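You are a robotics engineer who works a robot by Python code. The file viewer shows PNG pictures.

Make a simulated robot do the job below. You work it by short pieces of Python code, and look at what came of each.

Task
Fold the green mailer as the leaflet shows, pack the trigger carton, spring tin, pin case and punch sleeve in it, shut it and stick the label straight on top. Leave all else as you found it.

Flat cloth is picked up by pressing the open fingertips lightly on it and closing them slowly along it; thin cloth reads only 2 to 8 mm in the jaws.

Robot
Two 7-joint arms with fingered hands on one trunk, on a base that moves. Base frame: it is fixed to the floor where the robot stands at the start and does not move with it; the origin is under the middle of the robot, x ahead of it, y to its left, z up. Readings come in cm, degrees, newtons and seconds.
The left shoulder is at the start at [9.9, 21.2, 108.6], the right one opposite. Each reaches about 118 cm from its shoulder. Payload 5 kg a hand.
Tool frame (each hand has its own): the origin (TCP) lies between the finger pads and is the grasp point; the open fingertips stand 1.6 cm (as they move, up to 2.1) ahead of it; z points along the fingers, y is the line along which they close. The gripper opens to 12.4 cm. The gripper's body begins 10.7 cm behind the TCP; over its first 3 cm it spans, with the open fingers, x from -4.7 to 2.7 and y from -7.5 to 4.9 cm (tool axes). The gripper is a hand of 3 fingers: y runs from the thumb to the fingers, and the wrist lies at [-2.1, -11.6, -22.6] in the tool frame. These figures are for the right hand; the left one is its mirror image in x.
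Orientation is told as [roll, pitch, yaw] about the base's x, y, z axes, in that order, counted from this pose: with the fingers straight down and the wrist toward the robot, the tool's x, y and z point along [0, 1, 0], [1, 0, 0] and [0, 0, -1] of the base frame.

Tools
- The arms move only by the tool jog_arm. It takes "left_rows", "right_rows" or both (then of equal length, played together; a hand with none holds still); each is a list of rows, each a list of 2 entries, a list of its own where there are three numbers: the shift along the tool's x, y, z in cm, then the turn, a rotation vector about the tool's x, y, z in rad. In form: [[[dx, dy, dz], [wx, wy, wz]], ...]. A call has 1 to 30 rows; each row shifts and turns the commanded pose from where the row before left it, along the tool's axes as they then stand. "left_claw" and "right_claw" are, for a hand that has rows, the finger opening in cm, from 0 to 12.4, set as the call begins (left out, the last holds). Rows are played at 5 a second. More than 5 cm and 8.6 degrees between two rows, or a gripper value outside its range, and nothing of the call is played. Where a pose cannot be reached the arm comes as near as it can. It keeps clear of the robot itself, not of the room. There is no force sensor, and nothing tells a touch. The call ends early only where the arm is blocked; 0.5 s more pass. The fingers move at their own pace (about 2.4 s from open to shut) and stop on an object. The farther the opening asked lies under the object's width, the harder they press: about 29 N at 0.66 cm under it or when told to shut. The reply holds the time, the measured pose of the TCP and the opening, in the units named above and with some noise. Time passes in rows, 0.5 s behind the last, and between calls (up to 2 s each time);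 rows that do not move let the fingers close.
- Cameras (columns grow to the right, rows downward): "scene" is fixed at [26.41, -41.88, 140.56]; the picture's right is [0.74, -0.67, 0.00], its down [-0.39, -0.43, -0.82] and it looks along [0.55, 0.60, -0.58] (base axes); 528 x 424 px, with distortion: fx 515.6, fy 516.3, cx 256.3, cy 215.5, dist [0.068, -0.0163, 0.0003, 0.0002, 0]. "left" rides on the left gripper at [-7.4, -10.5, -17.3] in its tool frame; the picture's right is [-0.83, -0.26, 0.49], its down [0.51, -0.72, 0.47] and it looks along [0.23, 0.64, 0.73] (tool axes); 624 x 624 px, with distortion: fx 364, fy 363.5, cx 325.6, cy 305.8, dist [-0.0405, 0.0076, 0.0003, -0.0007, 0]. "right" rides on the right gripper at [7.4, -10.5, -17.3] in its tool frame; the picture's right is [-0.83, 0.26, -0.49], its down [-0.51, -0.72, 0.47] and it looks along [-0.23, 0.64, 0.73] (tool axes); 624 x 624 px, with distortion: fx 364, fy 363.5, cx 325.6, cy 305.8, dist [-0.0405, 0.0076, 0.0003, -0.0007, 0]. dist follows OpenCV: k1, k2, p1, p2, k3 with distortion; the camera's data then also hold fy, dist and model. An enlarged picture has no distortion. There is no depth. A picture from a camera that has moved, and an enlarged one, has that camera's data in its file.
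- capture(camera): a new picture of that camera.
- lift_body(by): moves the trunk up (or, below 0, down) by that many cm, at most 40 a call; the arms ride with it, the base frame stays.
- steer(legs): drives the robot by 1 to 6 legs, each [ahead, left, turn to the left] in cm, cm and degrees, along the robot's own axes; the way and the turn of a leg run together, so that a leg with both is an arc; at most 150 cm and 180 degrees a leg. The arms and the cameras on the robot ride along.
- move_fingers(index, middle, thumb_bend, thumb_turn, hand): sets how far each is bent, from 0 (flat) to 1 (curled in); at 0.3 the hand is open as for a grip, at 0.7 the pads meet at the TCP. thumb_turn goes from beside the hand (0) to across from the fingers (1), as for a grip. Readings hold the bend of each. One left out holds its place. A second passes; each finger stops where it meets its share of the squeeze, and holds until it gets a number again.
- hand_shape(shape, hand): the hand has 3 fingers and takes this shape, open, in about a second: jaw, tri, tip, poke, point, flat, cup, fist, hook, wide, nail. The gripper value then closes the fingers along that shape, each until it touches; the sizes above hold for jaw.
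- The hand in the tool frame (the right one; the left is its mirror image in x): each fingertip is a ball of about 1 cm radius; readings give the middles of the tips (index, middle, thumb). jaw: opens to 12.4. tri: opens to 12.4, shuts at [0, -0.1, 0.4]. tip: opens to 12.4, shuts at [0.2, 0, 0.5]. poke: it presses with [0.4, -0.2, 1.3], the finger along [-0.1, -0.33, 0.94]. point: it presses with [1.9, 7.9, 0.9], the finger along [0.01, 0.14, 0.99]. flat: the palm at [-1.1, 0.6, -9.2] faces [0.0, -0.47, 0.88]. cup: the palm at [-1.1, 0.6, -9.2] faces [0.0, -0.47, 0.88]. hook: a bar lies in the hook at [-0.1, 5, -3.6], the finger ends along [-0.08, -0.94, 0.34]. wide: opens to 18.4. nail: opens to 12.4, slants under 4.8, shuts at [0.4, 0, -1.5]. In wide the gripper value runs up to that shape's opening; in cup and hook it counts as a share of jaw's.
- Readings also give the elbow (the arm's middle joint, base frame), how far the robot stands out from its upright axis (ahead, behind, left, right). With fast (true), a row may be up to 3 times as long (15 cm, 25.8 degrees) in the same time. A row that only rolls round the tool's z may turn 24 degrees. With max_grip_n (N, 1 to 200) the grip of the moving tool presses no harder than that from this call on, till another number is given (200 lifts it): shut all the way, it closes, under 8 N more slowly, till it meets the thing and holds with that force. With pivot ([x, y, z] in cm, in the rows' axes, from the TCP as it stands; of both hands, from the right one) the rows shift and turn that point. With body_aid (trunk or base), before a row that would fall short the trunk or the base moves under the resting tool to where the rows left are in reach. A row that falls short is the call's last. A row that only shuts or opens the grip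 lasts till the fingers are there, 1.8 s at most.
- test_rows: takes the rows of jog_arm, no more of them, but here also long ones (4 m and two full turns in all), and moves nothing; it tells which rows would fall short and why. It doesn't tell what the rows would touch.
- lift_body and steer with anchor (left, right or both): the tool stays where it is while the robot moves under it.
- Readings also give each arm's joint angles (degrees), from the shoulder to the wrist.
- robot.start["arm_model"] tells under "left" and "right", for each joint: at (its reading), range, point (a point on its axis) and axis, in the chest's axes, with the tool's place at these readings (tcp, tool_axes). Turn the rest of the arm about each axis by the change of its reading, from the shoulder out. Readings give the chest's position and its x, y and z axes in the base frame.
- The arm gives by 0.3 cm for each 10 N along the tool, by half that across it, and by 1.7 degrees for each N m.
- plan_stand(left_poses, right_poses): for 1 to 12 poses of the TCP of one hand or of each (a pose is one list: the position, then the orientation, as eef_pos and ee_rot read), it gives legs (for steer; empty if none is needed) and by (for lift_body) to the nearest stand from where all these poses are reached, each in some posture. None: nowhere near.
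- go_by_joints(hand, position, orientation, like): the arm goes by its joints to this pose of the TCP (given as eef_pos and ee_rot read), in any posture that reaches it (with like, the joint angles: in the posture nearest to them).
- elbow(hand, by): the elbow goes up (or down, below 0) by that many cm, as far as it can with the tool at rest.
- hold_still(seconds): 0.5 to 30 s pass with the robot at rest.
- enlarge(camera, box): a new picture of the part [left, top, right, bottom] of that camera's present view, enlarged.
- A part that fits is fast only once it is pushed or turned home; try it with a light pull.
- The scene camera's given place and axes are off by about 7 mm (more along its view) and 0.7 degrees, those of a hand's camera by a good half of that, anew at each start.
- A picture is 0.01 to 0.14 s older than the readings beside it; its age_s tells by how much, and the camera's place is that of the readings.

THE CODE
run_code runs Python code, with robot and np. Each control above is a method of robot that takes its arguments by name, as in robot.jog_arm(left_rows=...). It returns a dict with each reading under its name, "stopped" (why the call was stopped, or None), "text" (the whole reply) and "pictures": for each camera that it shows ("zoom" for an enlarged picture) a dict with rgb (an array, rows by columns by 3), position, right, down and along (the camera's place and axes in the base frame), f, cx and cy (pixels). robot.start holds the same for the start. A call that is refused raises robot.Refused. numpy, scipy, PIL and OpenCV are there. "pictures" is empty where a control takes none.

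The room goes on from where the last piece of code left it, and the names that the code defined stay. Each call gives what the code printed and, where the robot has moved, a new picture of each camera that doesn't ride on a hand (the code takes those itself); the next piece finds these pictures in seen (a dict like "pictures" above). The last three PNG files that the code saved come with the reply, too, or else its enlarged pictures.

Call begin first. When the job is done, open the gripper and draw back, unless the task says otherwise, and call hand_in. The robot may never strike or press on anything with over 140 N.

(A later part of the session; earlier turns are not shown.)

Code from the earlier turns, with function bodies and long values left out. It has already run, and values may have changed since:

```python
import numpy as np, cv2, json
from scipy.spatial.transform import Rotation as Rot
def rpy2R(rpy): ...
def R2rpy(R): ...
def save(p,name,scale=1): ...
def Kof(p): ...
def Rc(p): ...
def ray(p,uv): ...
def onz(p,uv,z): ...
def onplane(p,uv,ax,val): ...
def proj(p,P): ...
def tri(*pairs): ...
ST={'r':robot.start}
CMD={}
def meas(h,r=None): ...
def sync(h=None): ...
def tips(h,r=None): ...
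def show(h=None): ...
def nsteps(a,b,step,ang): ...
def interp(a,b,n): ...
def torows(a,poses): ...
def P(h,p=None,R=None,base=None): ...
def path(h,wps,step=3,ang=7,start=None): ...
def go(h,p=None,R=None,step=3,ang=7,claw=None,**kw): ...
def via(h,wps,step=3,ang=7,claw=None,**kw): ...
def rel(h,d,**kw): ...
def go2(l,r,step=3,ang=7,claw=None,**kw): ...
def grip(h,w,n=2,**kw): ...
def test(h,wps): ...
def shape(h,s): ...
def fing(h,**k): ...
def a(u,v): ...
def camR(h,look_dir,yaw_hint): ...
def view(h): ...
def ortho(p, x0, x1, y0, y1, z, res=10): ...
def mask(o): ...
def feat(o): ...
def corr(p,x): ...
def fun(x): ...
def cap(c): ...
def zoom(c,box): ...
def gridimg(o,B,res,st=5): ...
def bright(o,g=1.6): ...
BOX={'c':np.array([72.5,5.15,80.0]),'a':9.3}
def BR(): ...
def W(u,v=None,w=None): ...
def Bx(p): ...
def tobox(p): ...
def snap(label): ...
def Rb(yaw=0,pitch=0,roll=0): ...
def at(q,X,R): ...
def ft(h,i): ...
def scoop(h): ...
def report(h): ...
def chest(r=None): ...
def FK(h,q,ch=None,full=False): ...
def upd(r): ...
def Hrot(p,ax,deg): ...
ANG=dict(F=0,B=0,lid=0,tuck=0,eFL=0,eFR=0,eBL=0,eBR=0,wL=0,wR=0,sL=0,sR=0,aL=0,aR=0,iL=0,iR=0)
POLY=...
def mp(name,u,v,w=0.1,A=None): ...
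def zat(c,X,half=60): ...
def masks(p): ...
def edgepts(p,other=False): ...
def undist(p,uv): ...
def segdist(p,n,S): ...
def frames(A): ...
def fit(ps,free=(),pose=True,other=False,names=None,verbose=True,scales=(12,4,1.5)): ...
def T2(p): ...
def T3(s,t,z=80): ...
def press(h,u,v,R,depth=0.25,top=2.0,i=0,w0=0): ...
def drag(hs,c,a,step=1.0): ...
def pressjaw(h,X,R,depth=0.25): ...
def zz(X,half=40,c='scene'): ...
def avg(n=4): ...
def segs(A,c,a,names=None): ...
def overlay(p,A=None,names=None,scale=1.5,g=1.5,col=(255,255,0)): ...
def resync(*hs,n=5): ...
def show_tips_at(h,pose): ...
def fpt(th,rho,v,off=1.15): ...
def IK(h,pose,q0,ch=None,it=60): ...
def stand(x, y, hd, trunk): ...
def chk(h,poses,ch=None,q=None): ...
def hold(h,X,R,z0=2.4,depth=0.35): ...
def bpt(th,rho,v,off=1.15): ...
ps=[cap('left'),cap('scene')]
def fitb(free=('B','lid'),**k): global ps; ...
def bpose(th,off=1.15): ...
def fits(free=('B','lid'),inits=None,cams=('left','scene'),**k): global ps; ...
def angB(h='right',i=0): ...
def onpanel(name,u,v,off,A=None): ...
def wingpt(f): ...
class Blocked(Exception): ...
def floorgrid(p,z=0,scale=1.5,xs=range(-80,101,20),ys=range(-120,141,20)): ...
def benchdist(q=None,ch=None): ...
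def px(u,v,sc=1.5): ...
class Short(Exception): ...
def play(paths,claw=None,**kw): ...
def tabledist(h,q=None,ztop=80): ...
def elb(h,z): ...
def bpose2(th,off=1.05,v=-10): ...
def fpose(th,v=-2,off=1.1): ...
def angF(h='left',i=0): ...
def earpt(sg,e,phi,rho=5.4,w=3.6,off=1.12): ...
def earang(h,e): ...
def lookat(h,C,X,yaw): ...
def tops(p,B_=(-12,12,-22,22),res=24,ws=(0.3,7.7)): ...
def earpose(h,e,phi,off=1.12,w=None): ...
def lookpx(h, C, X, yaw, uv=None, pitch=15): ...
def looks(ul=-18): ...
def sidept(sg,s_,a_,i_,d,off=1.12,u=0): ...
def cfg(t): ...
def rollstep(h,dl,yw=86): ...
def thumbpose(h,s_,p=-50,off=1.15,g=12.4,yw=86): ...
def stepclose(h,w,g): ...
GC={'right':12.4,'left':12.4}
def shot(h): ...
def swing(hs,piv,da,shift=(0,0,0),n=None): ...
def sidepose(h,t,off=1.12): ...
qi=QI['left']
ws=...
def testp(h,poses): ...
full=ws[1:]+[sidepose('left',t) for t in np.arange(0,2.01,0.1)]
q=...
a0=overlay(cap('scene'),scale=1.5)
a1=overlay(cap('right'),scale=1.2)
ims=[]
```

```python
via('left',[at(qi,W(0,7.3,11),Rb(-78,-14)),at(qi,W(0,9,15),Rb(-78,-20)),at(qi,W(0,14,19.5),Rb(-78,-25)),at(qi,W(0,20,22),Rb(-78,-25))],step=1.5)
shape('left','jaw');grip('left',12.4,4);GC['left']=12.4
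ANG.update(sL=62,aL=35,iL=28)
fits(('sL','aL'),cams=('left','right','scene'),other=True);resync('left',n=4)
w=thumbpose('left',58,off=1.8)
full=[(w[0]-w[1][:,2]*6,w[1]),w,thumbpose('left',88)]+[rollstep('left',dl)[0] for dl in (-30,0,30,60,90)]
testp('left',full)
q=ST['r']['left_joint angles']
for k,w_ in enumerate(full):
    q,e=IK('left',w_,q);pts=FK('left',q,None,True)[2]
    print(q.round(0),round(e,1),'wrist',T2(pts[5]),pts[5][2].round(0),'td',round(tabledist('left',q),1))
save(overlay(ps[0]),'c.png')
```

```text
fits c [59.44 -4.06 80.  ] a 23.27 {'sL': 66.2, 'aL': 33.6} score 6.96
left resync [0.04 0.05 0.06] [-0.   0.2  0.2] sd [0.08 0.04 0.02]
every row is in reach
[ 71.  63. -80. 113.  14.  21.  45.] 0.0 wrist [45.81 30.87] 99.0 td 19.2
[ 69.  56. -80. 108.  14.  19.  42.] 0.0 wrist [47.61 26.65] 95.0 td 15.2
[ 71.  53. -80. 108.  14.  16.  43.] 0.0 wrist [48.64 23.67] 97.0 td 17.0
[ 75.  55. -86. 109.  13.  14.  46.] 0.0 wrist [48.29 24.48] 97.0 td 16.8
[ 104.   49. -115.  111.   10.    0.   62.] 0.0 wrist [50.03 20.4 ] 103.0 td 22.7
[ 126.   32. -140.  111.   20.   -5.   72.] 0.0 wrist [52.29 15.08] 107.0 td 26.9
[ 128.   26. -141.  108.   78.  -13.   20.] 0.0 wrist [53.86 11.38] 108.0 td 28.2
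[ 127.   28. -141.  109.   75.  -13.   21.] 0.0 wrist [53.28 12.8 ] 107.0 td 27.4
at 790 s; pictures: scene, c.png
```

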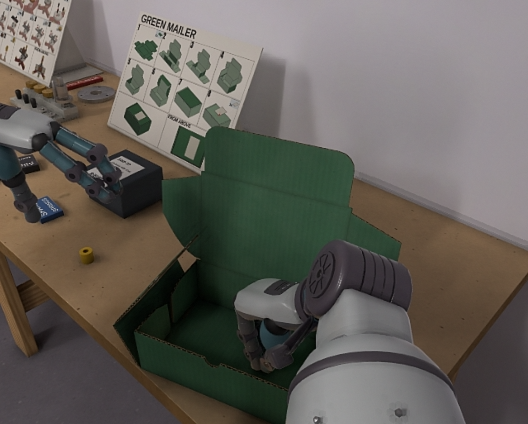

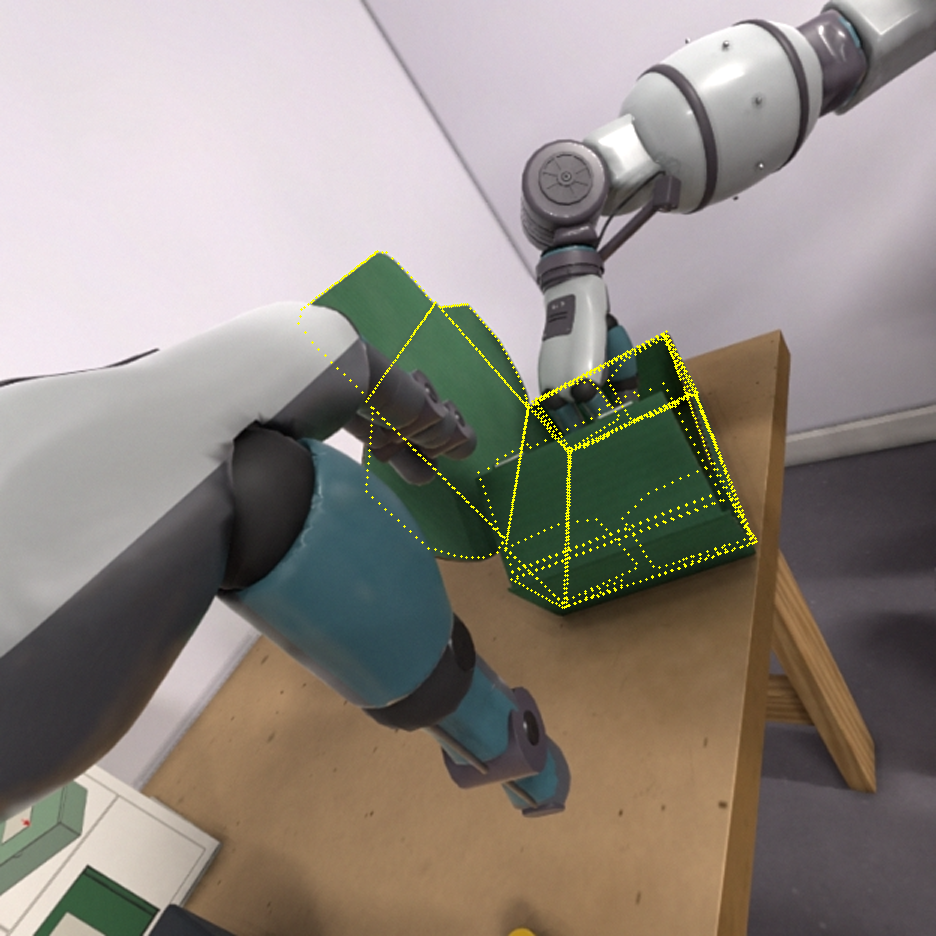

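```python
def segs(A,c,a,names=None,zs=None):
    T=frames(A);Rz=Rot.from_euler('z',a,degrees=True).as_matrix();S=[]
    for k in (names or POLY):
        for z_ in (zs or ZS):
            q=np.array([[u,v,z_,1] for u,v in POLY[k]]);q=c+(q@T[k].T)[:,:3]@Rz.T
            S.append(np.stack([q,np.roll(q,-1,0)],1))
    return np.concatenate(S)
ZS=(0.01,0.28)
BOX.update(c=np.array([59.3,-3.7,80.]),a=22.3);ANG.update(sL=62,aL=35,iL=28)
NM=['base','F','B','lid','tuck','wL','wR','sL','sR','iL']
fits(('sL','aL','B','lid'),cams=('left','right','scene'),other=True,names=NM,scales=(4,1.5))
save(overlay(ps[0],names=NM),'c.png')
w=thumbpose('left',58,off=1.8)
via('left',[(w[0]-w[1][:,2]*6,w[1]),w],step=2)
via('left',[thumbpose('left',s_) for s_ in range(62,87,4)]+[thumbpose('left',87.5)],step=0.7);report('left')
ANG['sL']=88
save(overlay(zat('scene',W(0,12,6),100),scale=1.6,names=NM),'d.png')
```

```text
fits c [59.52 -3.89 80.  ] a 22.63 {'sL': 64.8, 'aL': 36.0, 'B': 88.8, 'lid': -7.4} score 5.41
left tips(box) [[-0.34, 3.97, 16.42], [2.02, 3.96, 16.53], [-0.12, 13.38, 5.58]] err [-0.11 -0.11 -0.05] ft [[-0.82, 7.05, 0.38], [1.53, 7.24, 0.45], [0.0, -7.28, 0.25]]
at 795 s; pictures: scene, c.png, d.png
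```

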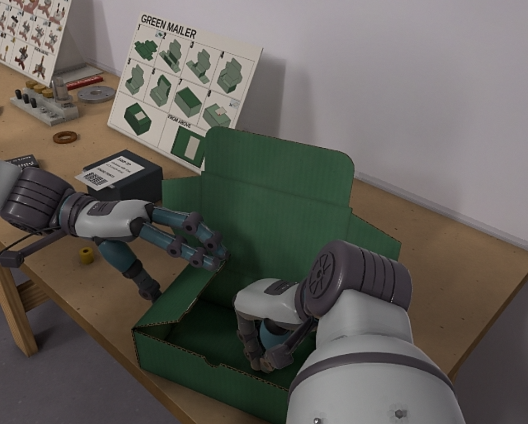

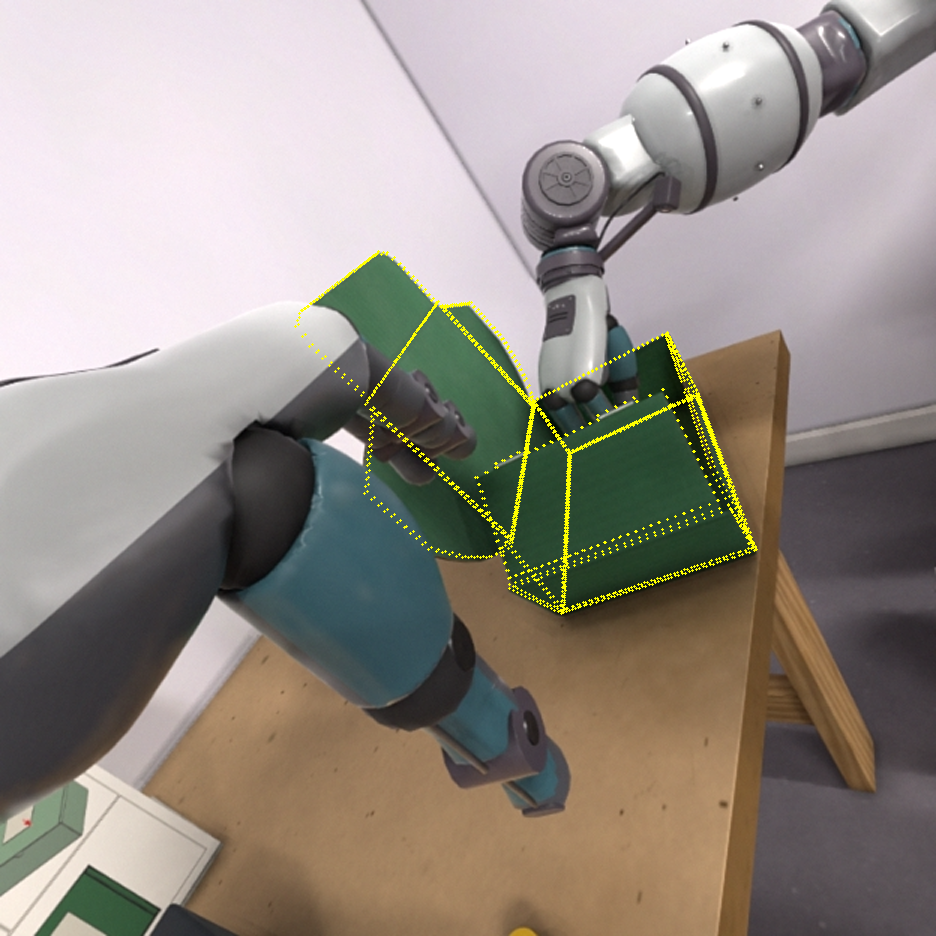

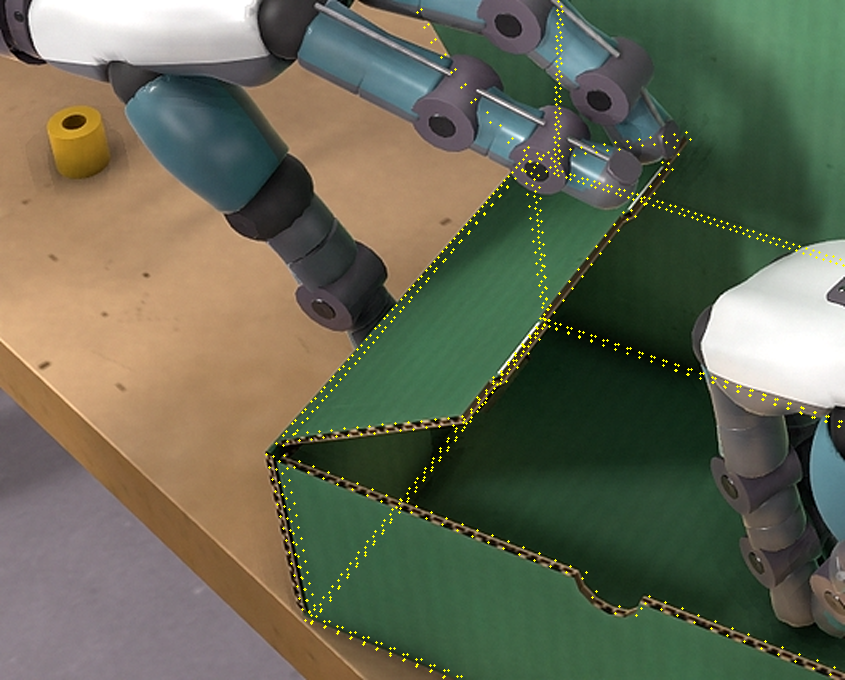

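```python
def stepclose(h,w,g,n=2):
    go(h,*w,step=0.7,ang=5)
    if abs(g-GC[h])>=0.3: grip(h,float(max(g,0)),n);GC[h]=g
for g in (11,9.7,8.4,7.3): stepclose('left',thumbpose('left',87.5,p=-48,g=g),g)
ims=[];ims2=[]
for dl in (-15,0,12,24,36,48,60):
    w,g,p=rollstep('left',dl);stepclose('left',w,g);print(dl,round(g,1),ST['r']['left_gripper_width'],Bx(tips('left')).round(2).tolist())
    if dl in (0,36,60): shot('left')
report('right');show('left')
save(np.hstack(ims),'c.png');save(np.hstack(ims2),'d.png')
```

```text
-15 6.8 6.75 [[-0.51, 6.12, 10.53], [1.86, 6.3, 10.54], [-0.08, 13.41, 5.54]]
0 6.4 6.21 [[-0.26, 5.98, 8.84], [2.09, 5.94, 9.01], [0.07, 13.36, 5.45]]
12 6.0 5.79 [[-0.5, 6.12, 7.73], [1.91, 6.08, 7.9], [-0.04, 13.43, 5.34]]
24 5.5 5.21 [[-0.46, 6.31, 6.52], [1.86, 6.1, 6.67], [-0.1, 13.32, 5.29]]
36 4.9 4.92 [[-0.37, 6.66, 5.76], [1.91, 6.4, 5.8], [-0.04, 13.28, 5.19]]
48 4.1 4.19 [[-0.48, 7.46, 4.83], [1.85, 7.27, 4.61], [0.0, 13.23, 4.93]]
60 3.3 3.34 [[-0.44, 8.43, 4.14], [1.92, 8.08, 4.03], [0.01, 13.28, 4.68]]
right tips(box) [[-0.99, -3.09, 1.37], [0.9, -4.39, 1.5], [-0.61, -4.35, 1.55]] err [ 0.13 -0.21  0.66] ft [[0.73, 0.42, 0.4], [-1.55, 0.18, 0.28], [-0.21, -0.5, 0.19]]
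left t 818.7 pos [55.56  6.06 84.72] rpy [0.2, 4.8, -63.5] w 3.34 err [-0.05  0.1   0.01] [ 0.1 -0.2 -0.1] 
   J [130.7, 22.2, -146.4, 107.7, 78.1, -7.4, 22.1] elb [39.29, 40.05, 142.18] bend [0.62, 0.59, 0.59, 1.0]
at 819 s; pictures: scene, c.png, d.png
```

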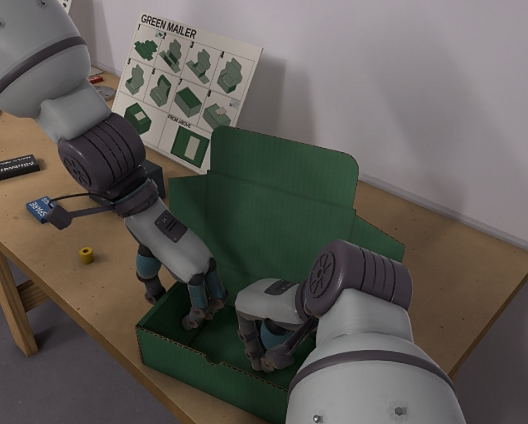

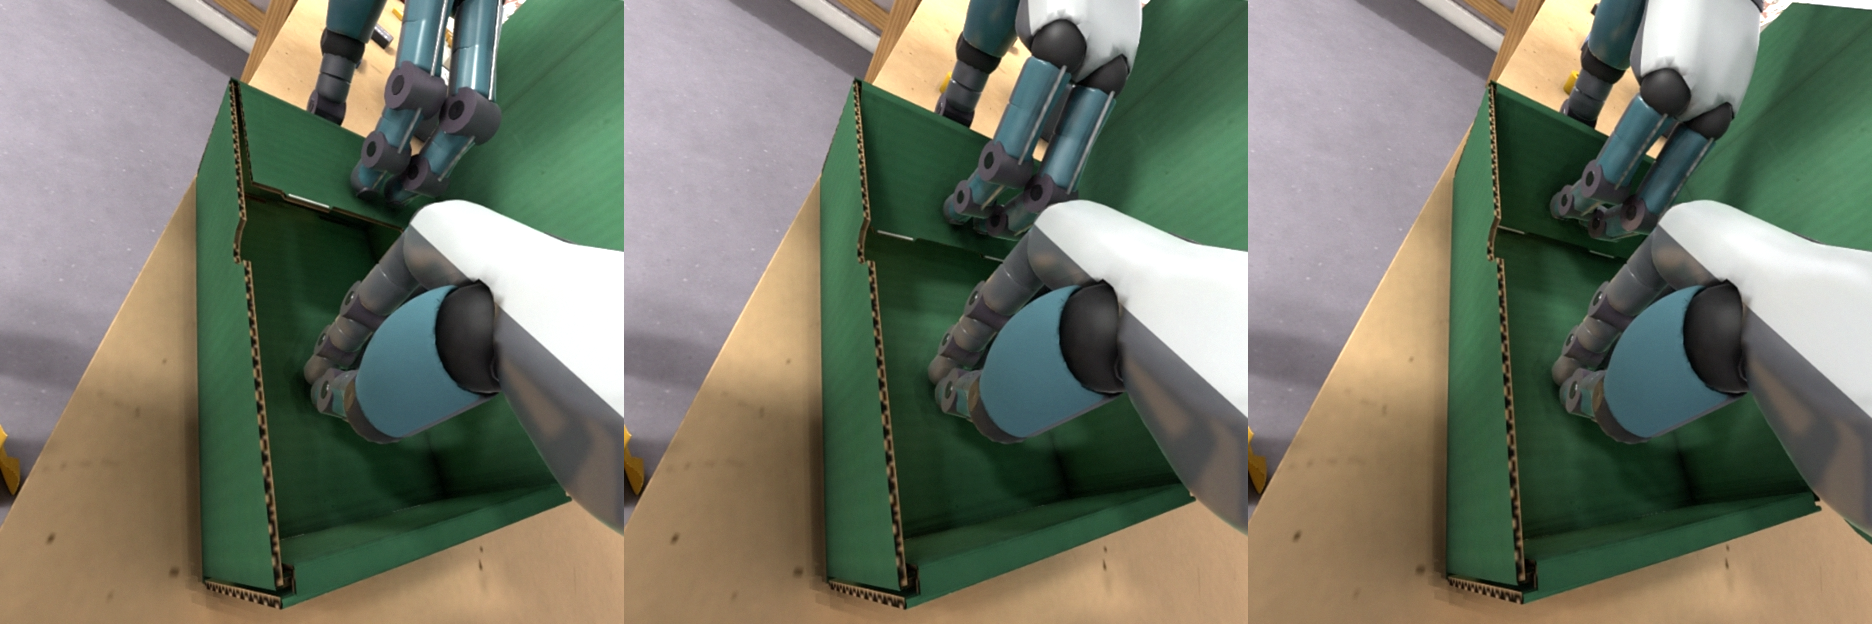

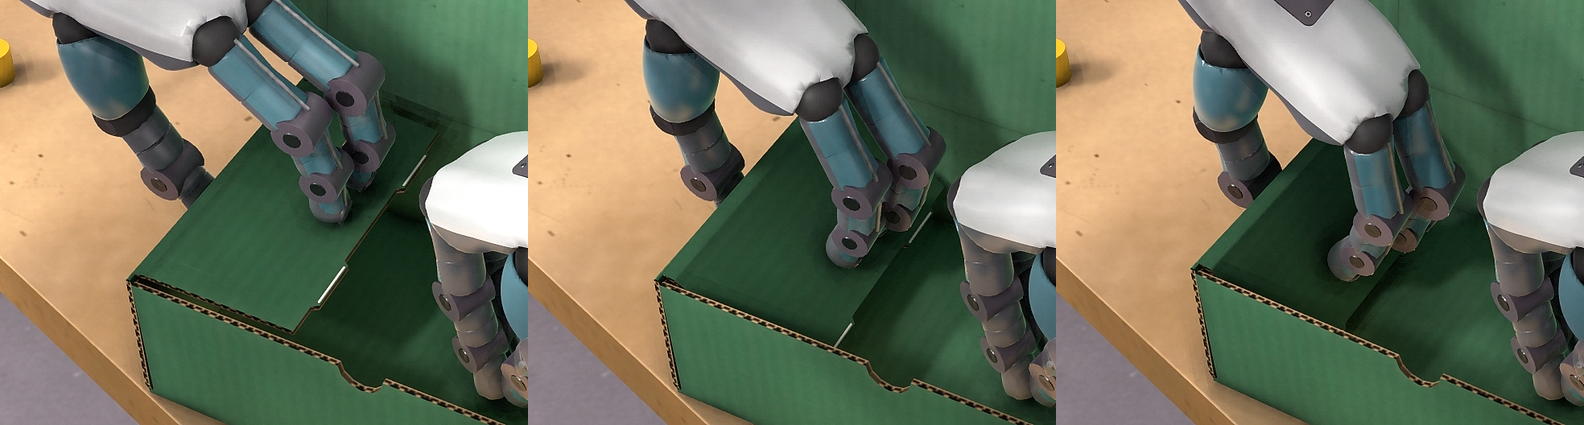

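```python
import inspect
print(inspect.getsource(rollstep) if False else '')
ps={c:cap(c) for c in ('scene','left','right')}
print(BOX,ANG)
report('left');report('right')
for c in ps: 
    im=overlay(ps[c],ANG,NM,2 if c=='scene' else 1.5)
    print(type(im))
    save(im,'o_'+c+'.png',1) if isinstance(im,np.ndarray) else None
```

```text
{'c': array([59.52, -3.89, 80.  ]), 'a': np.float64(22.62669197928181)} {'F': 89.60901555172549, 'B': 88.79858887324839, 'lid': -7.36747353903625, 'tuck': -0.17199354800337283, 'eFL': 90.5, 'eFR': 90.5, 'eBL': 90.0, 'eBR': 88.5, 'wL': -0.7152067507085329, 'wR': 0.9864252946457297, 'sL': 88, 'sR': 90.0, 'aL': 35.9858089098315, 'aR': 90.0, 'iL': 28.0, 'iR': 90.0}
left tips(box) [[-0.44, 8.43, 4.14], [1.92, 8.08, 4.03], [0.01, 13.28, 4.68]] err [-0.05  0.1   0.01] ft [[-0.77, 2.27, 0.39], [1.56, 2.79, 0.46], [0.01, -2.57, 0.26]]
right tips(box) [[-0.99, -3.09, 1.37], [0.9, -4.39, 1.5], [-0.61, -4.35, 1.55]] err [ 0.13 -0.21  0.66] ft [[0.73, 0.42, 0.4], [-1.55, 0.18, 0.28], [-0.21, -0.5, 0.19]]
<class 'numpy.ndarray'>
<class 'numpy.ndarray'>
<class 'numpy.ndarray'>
at 819 s; pictures: o_scene.png, o_left.png, o_right.png
```

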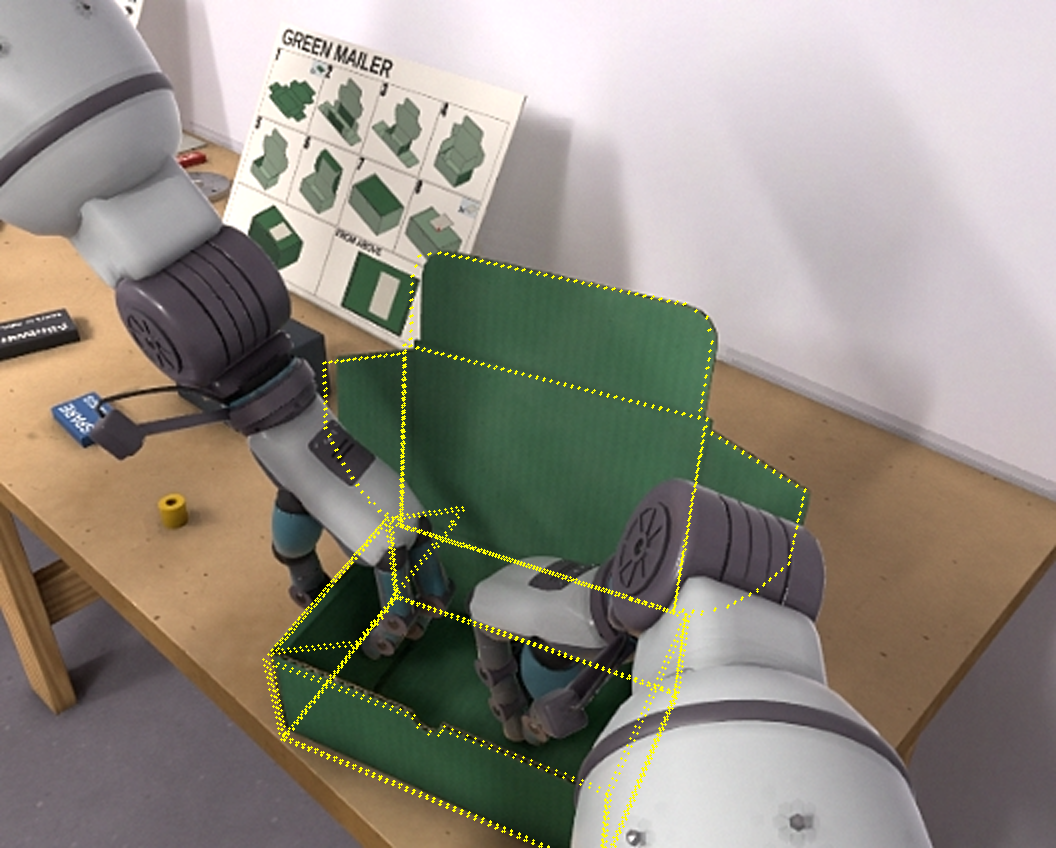

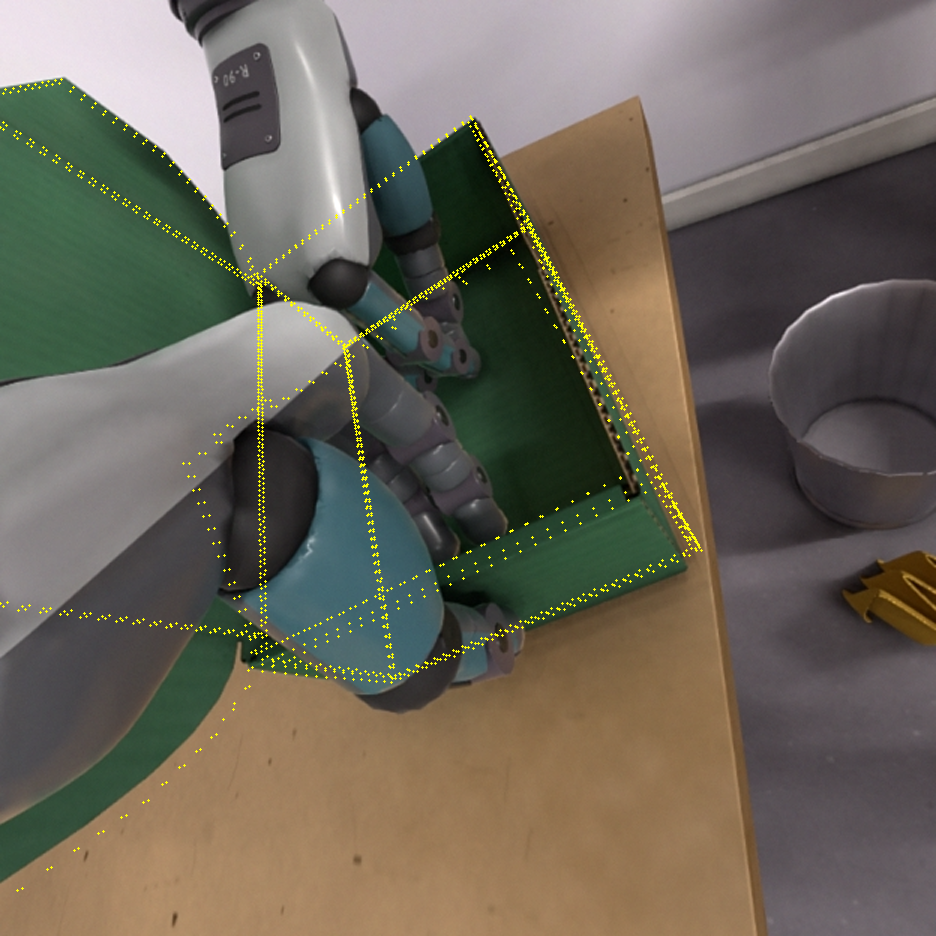

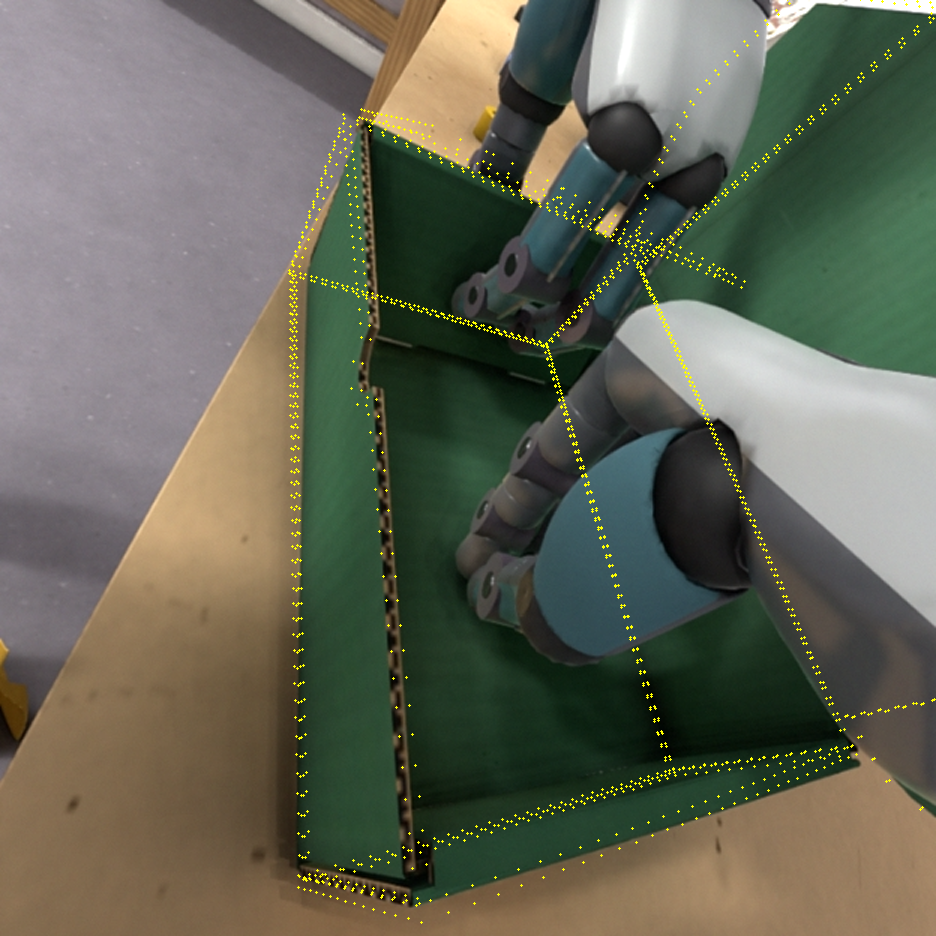

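```python
import inspect
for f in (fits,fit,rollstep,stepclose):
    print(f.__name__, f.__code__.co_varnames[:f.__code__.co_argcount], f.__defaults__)
print(NM,GC)
for dl in (60,70,79,90):
    w,g,p=rollstep('left',dl); print(dl,Bx(w[0]).round(2),g,p)
```

```text
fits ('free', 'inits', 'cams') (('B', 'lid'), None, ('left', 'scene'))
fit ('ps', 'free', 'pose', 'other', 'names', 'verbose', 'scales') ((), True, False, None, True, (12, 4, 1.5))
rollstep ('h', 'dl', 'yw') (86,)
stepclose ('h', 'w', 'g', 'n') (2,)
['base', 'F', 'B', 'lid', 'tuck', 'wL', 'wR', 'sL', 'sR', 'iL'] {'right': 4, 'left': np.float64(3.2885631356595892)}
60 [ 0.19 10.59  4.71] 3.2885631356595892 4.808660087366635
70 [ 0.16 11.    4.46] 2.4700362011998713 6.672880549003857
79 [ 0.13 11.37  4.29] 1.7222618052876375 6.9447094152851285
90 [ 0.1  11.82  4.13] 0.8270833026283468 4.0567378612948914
at 819 s; pictures: none, as the robot has not moved
```

```python
old=dict(c=BOX['c'].copy(),a=BOX['a']); oldA=dict(ANG)
ANG['sL']=90; ANG['aL']=75; ANG['iL']=75
nm=['base','F','B','lid','tuck','wL','wR','sL','sR']
try:
    out=fit(list(ps.values()),free=('B','lid','wL','sL','F'),other=True,names=nm,scales=(6,3,1.5))
except Exception as e:
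    print('err',e)
print(BOX,ANG)
for c in ps: 
    save(overlay(ps[c],ANG,NM,2 if c=='scene' else 1.5),'o_'+c+'.png',1)
```

```text
fit c [59.82 -3.77 80.  ] a 20.56 table [59.38 -8.14] {'B': 84.0, 'lid': 0.3, 'wL': -0.9, 'sL': 92.3, 'F': 89.0} med 1.06 inl 0.60
{'c': array([59.82, -3.77, 80.  ]), 'a': np.float64(20.556904951871765)} {'F': 89.0475705175657, 'B': 83.97915957315382, 'lid': 0.3056867199375466, 'tuck': -0.17199354800337283, 'eFL': 90.5, 'eFR': 90.5, 'eBL': 90.0, 'eBR': 88.5, 'wL': -0.9215781054546763, 'wR': 0.9864252946457297, 'sL': 92.32617777142384, 'sR': 90.0, 'aL': 75.0, 'aR': 90.0, 'iL': 75.0, 'iR': 90.0}
at 819 s; pictures: o_scene.png, o_left.png, o_right.png
```

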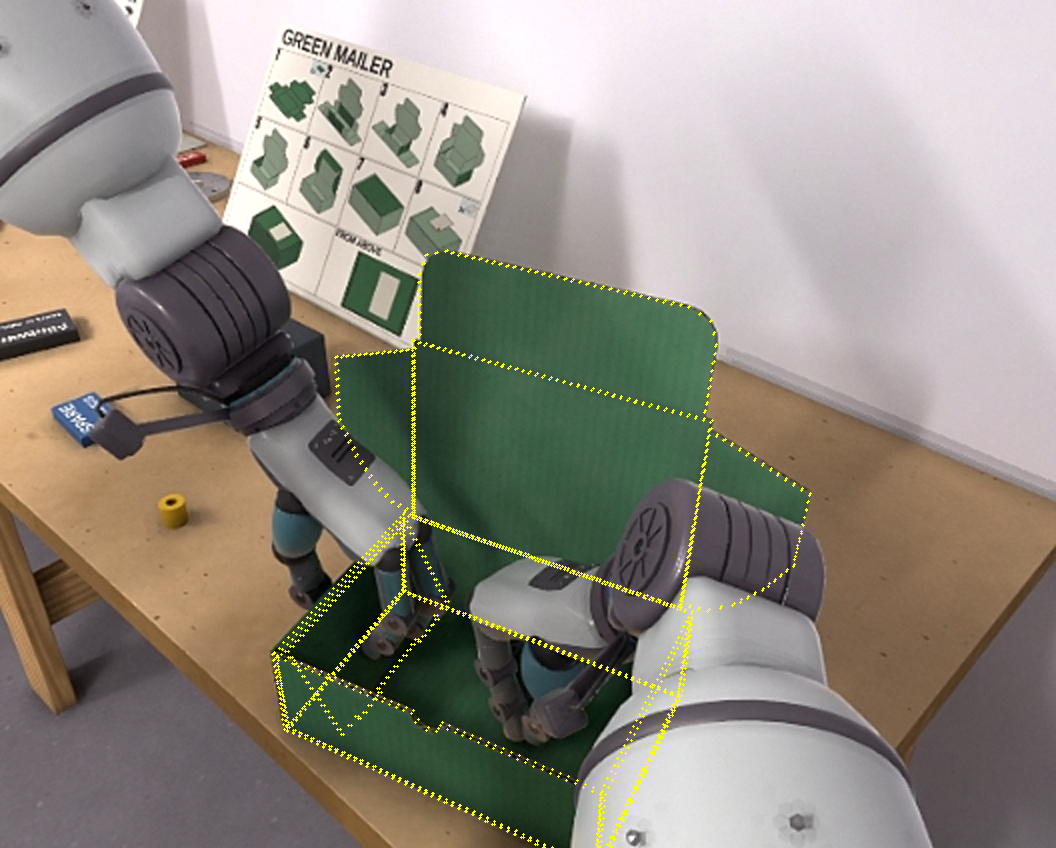

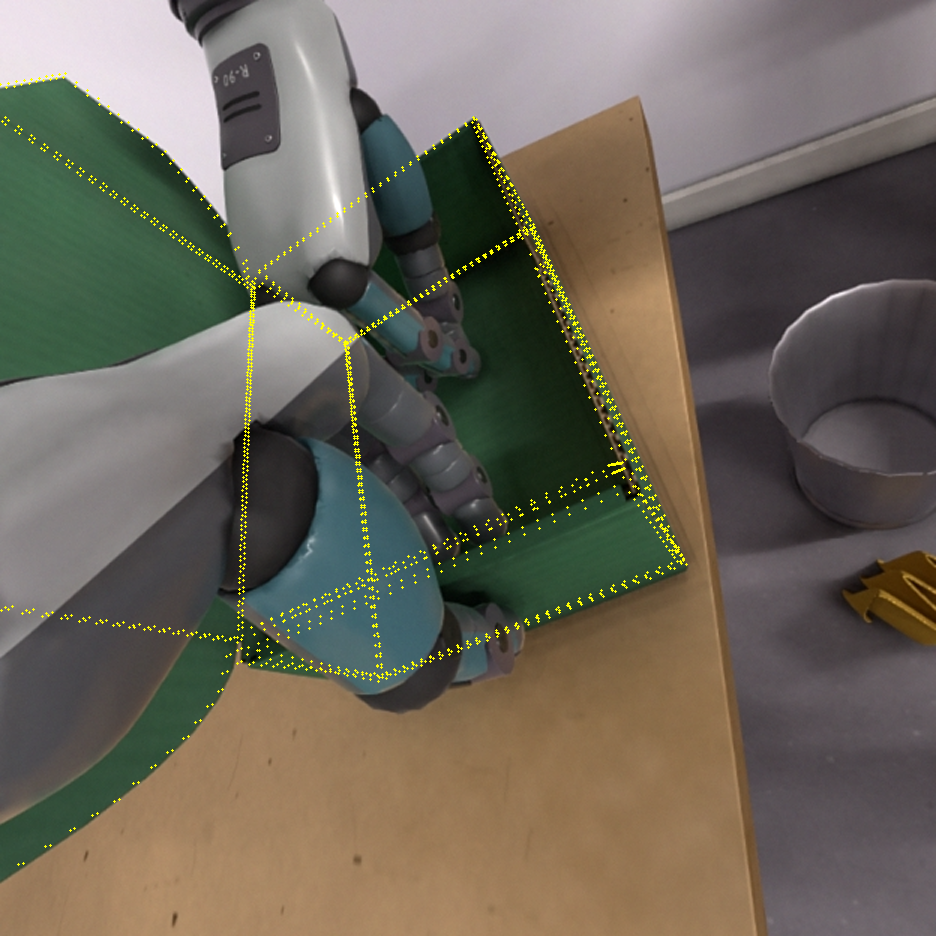

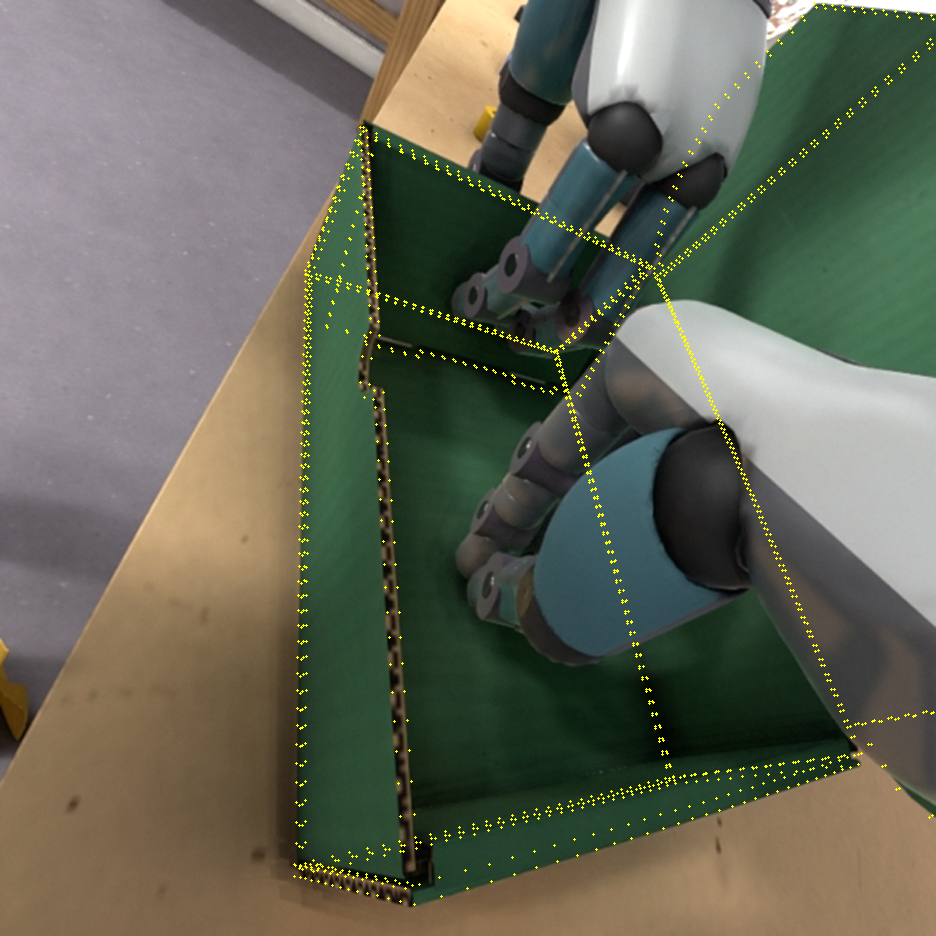

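```python
for dl in (70,79):
    w,g,p=rollstep('left',dl); go('left',*w,step=0.7,ang=5); grip('left',float(g),4); GC['left']=g
    report('left')
ps={c:cap(c) for c in ('scene','left','right')}
save(overlay(ps['right'],ANG,['base','F','B','lid'],1.5),'o_r.png',1)
save(ps['left']['rgb'],'l.png',1.3)
z=zat('right',W(-2,10.5,2),80); save(z['rgb'],'z.png',1)
```

```text
left tips(box) [[-0.54, 9.3, 3.94], [1.88, 9.12, 3.96], [-0.04, 13.12, 4.41]] err [-0.07  0.12  0.07] ft [[-0.81, 1.83, 0.41], [1.6, 2.17, 0.36], [-0.04, -1.98, 0.32]]
left tips(box) [[-0.67, 9.88, 3.69], [1.74, 9.72, 3.71], [-0.04, 13.1, 4.2]] err [-0.11  0.12 -0.06] ft [[-0.85, 1.63, 0.36], [1.54, 1.96, 0.32], [0.0, -1.57, 0.2]]
at 824 s; pictures: scene, o_r.png, l.png, z.png
```

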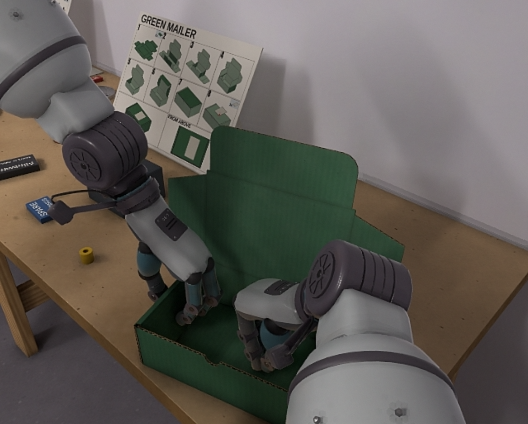

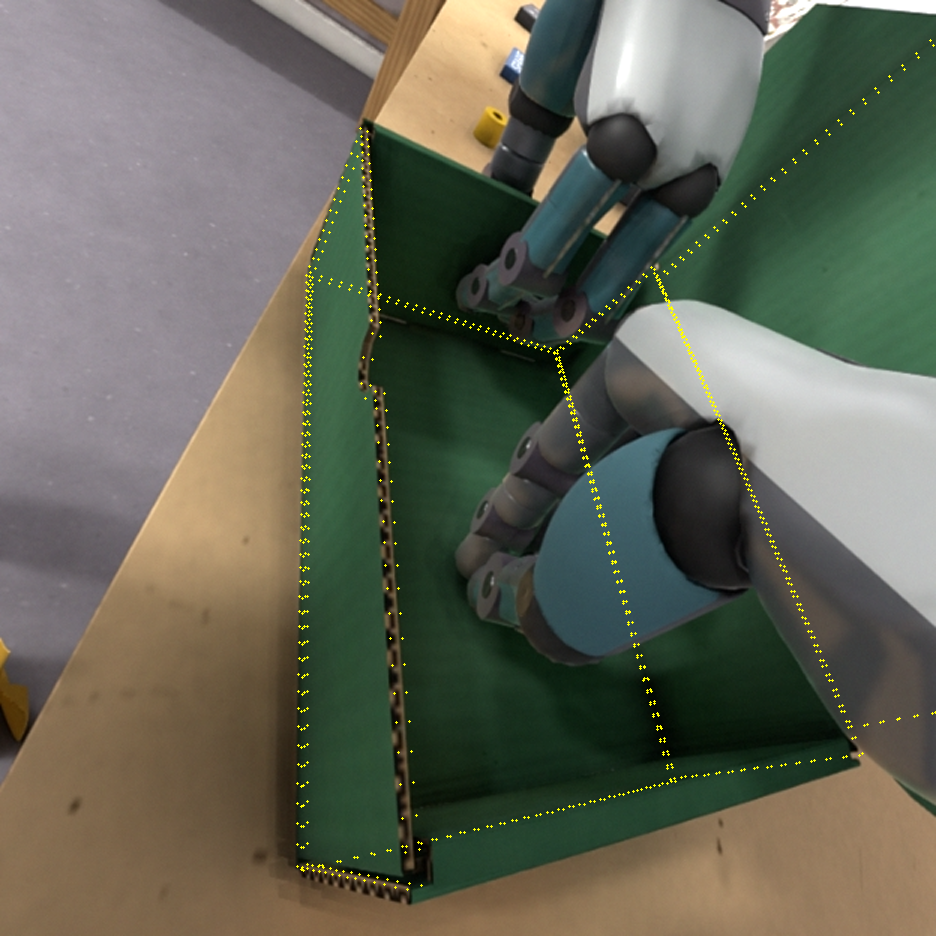

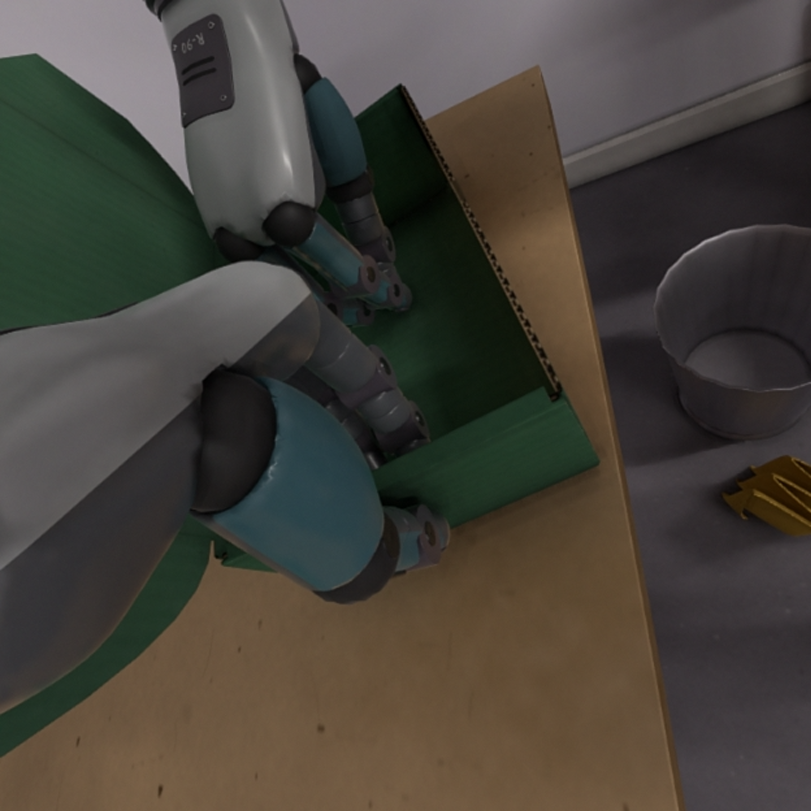

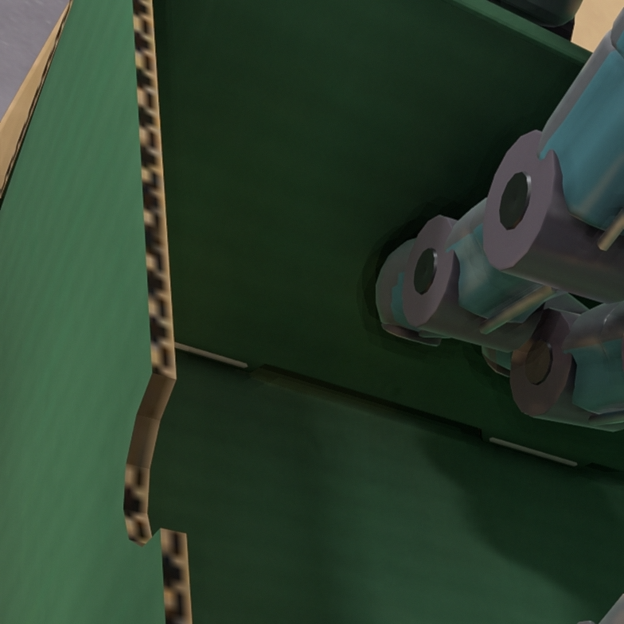

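```python
w,g,p=rollstep('left',90); go('left',*w,step=0.7,ang=5); grip('left',float(g),4); report('left')
z=zat('right',W(-2,10.5,2),80); save(z['rgb'],'z1.png',1)
grip('left',0.3,4); report('left')
z=zat('right',W(-2,10.5,2),80); save(z['rgb'],'z2.png',1)
```

```text
left tips(box) [[-0.54, 10.75, 3.79], [1.78, 10.67, 3.85], [0.04, 13.14, 4.21]] err [-0.11  0.13  0.1 ] ft [[-0.66, 1.21, 0.35], [1.65, 1.45, 0.29], [0.08, -1.15, 0.1]]
left tips(box) [[-0.53, 10.76, 3.79], [1.79, 10.68, 3.85], [0.04, 13.14, 4.21]] err [-0.11  0.14  0.1 ] ft [[-0.66, 1.21, 0.35], [1.65, 1.45, 0.29], [0.08, -1.15, 0.1]]
at 827 s; pictures: scene, z1.png, z2.png
```

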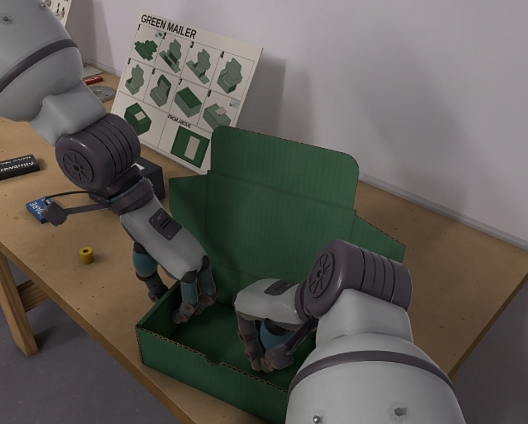

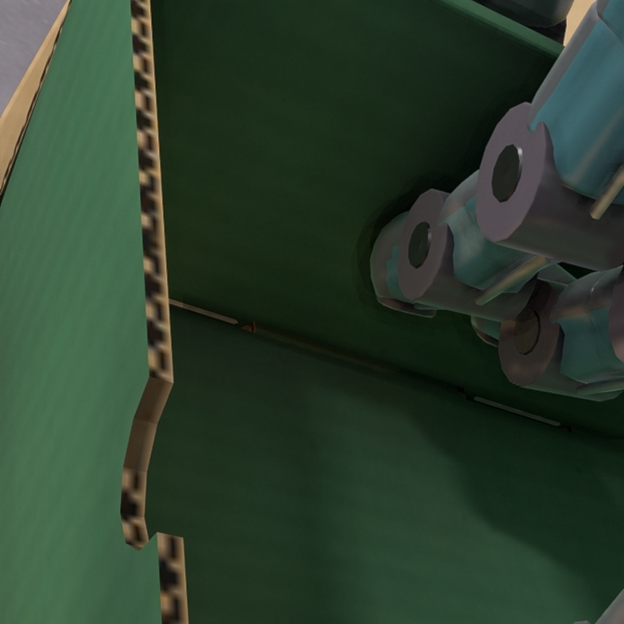

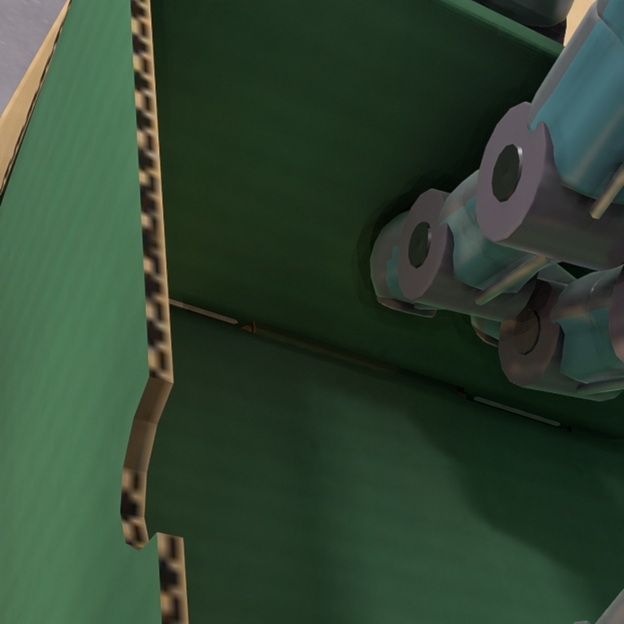

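```python
grip('left',4,6)
z=zat('right',W(-2,10.5,2),80); save(z['rgb'],'z1.png',1)
rel('left',[0,0,9])
report('left')
ANG['sL']=ANG['aL']=ANG['iL']=90
ps={c:cap(c) for c in ('scene','left','right')}
save(overlay(ps['right'],ANG,NM,1.5),'o_r.png',1)
z=zat('right',W(0,10.5,2),110); save(z['rgb'],'z2.png',1.4)
```

```text
left tips(box) [[-0.5, 8.86, 12.31], [1.84, 9.04, 12.42], [-0.21, 14.91, 13.03]] err [-0.06 -0.04 -0.06] ft [[-0.74, 2.94, 0.55], [1.61, 2.92, 0.45], [-0.02, -3.11, 0.26]]
at 830 s; pictures: scene, z1.png, o_r.png, z2.png
```

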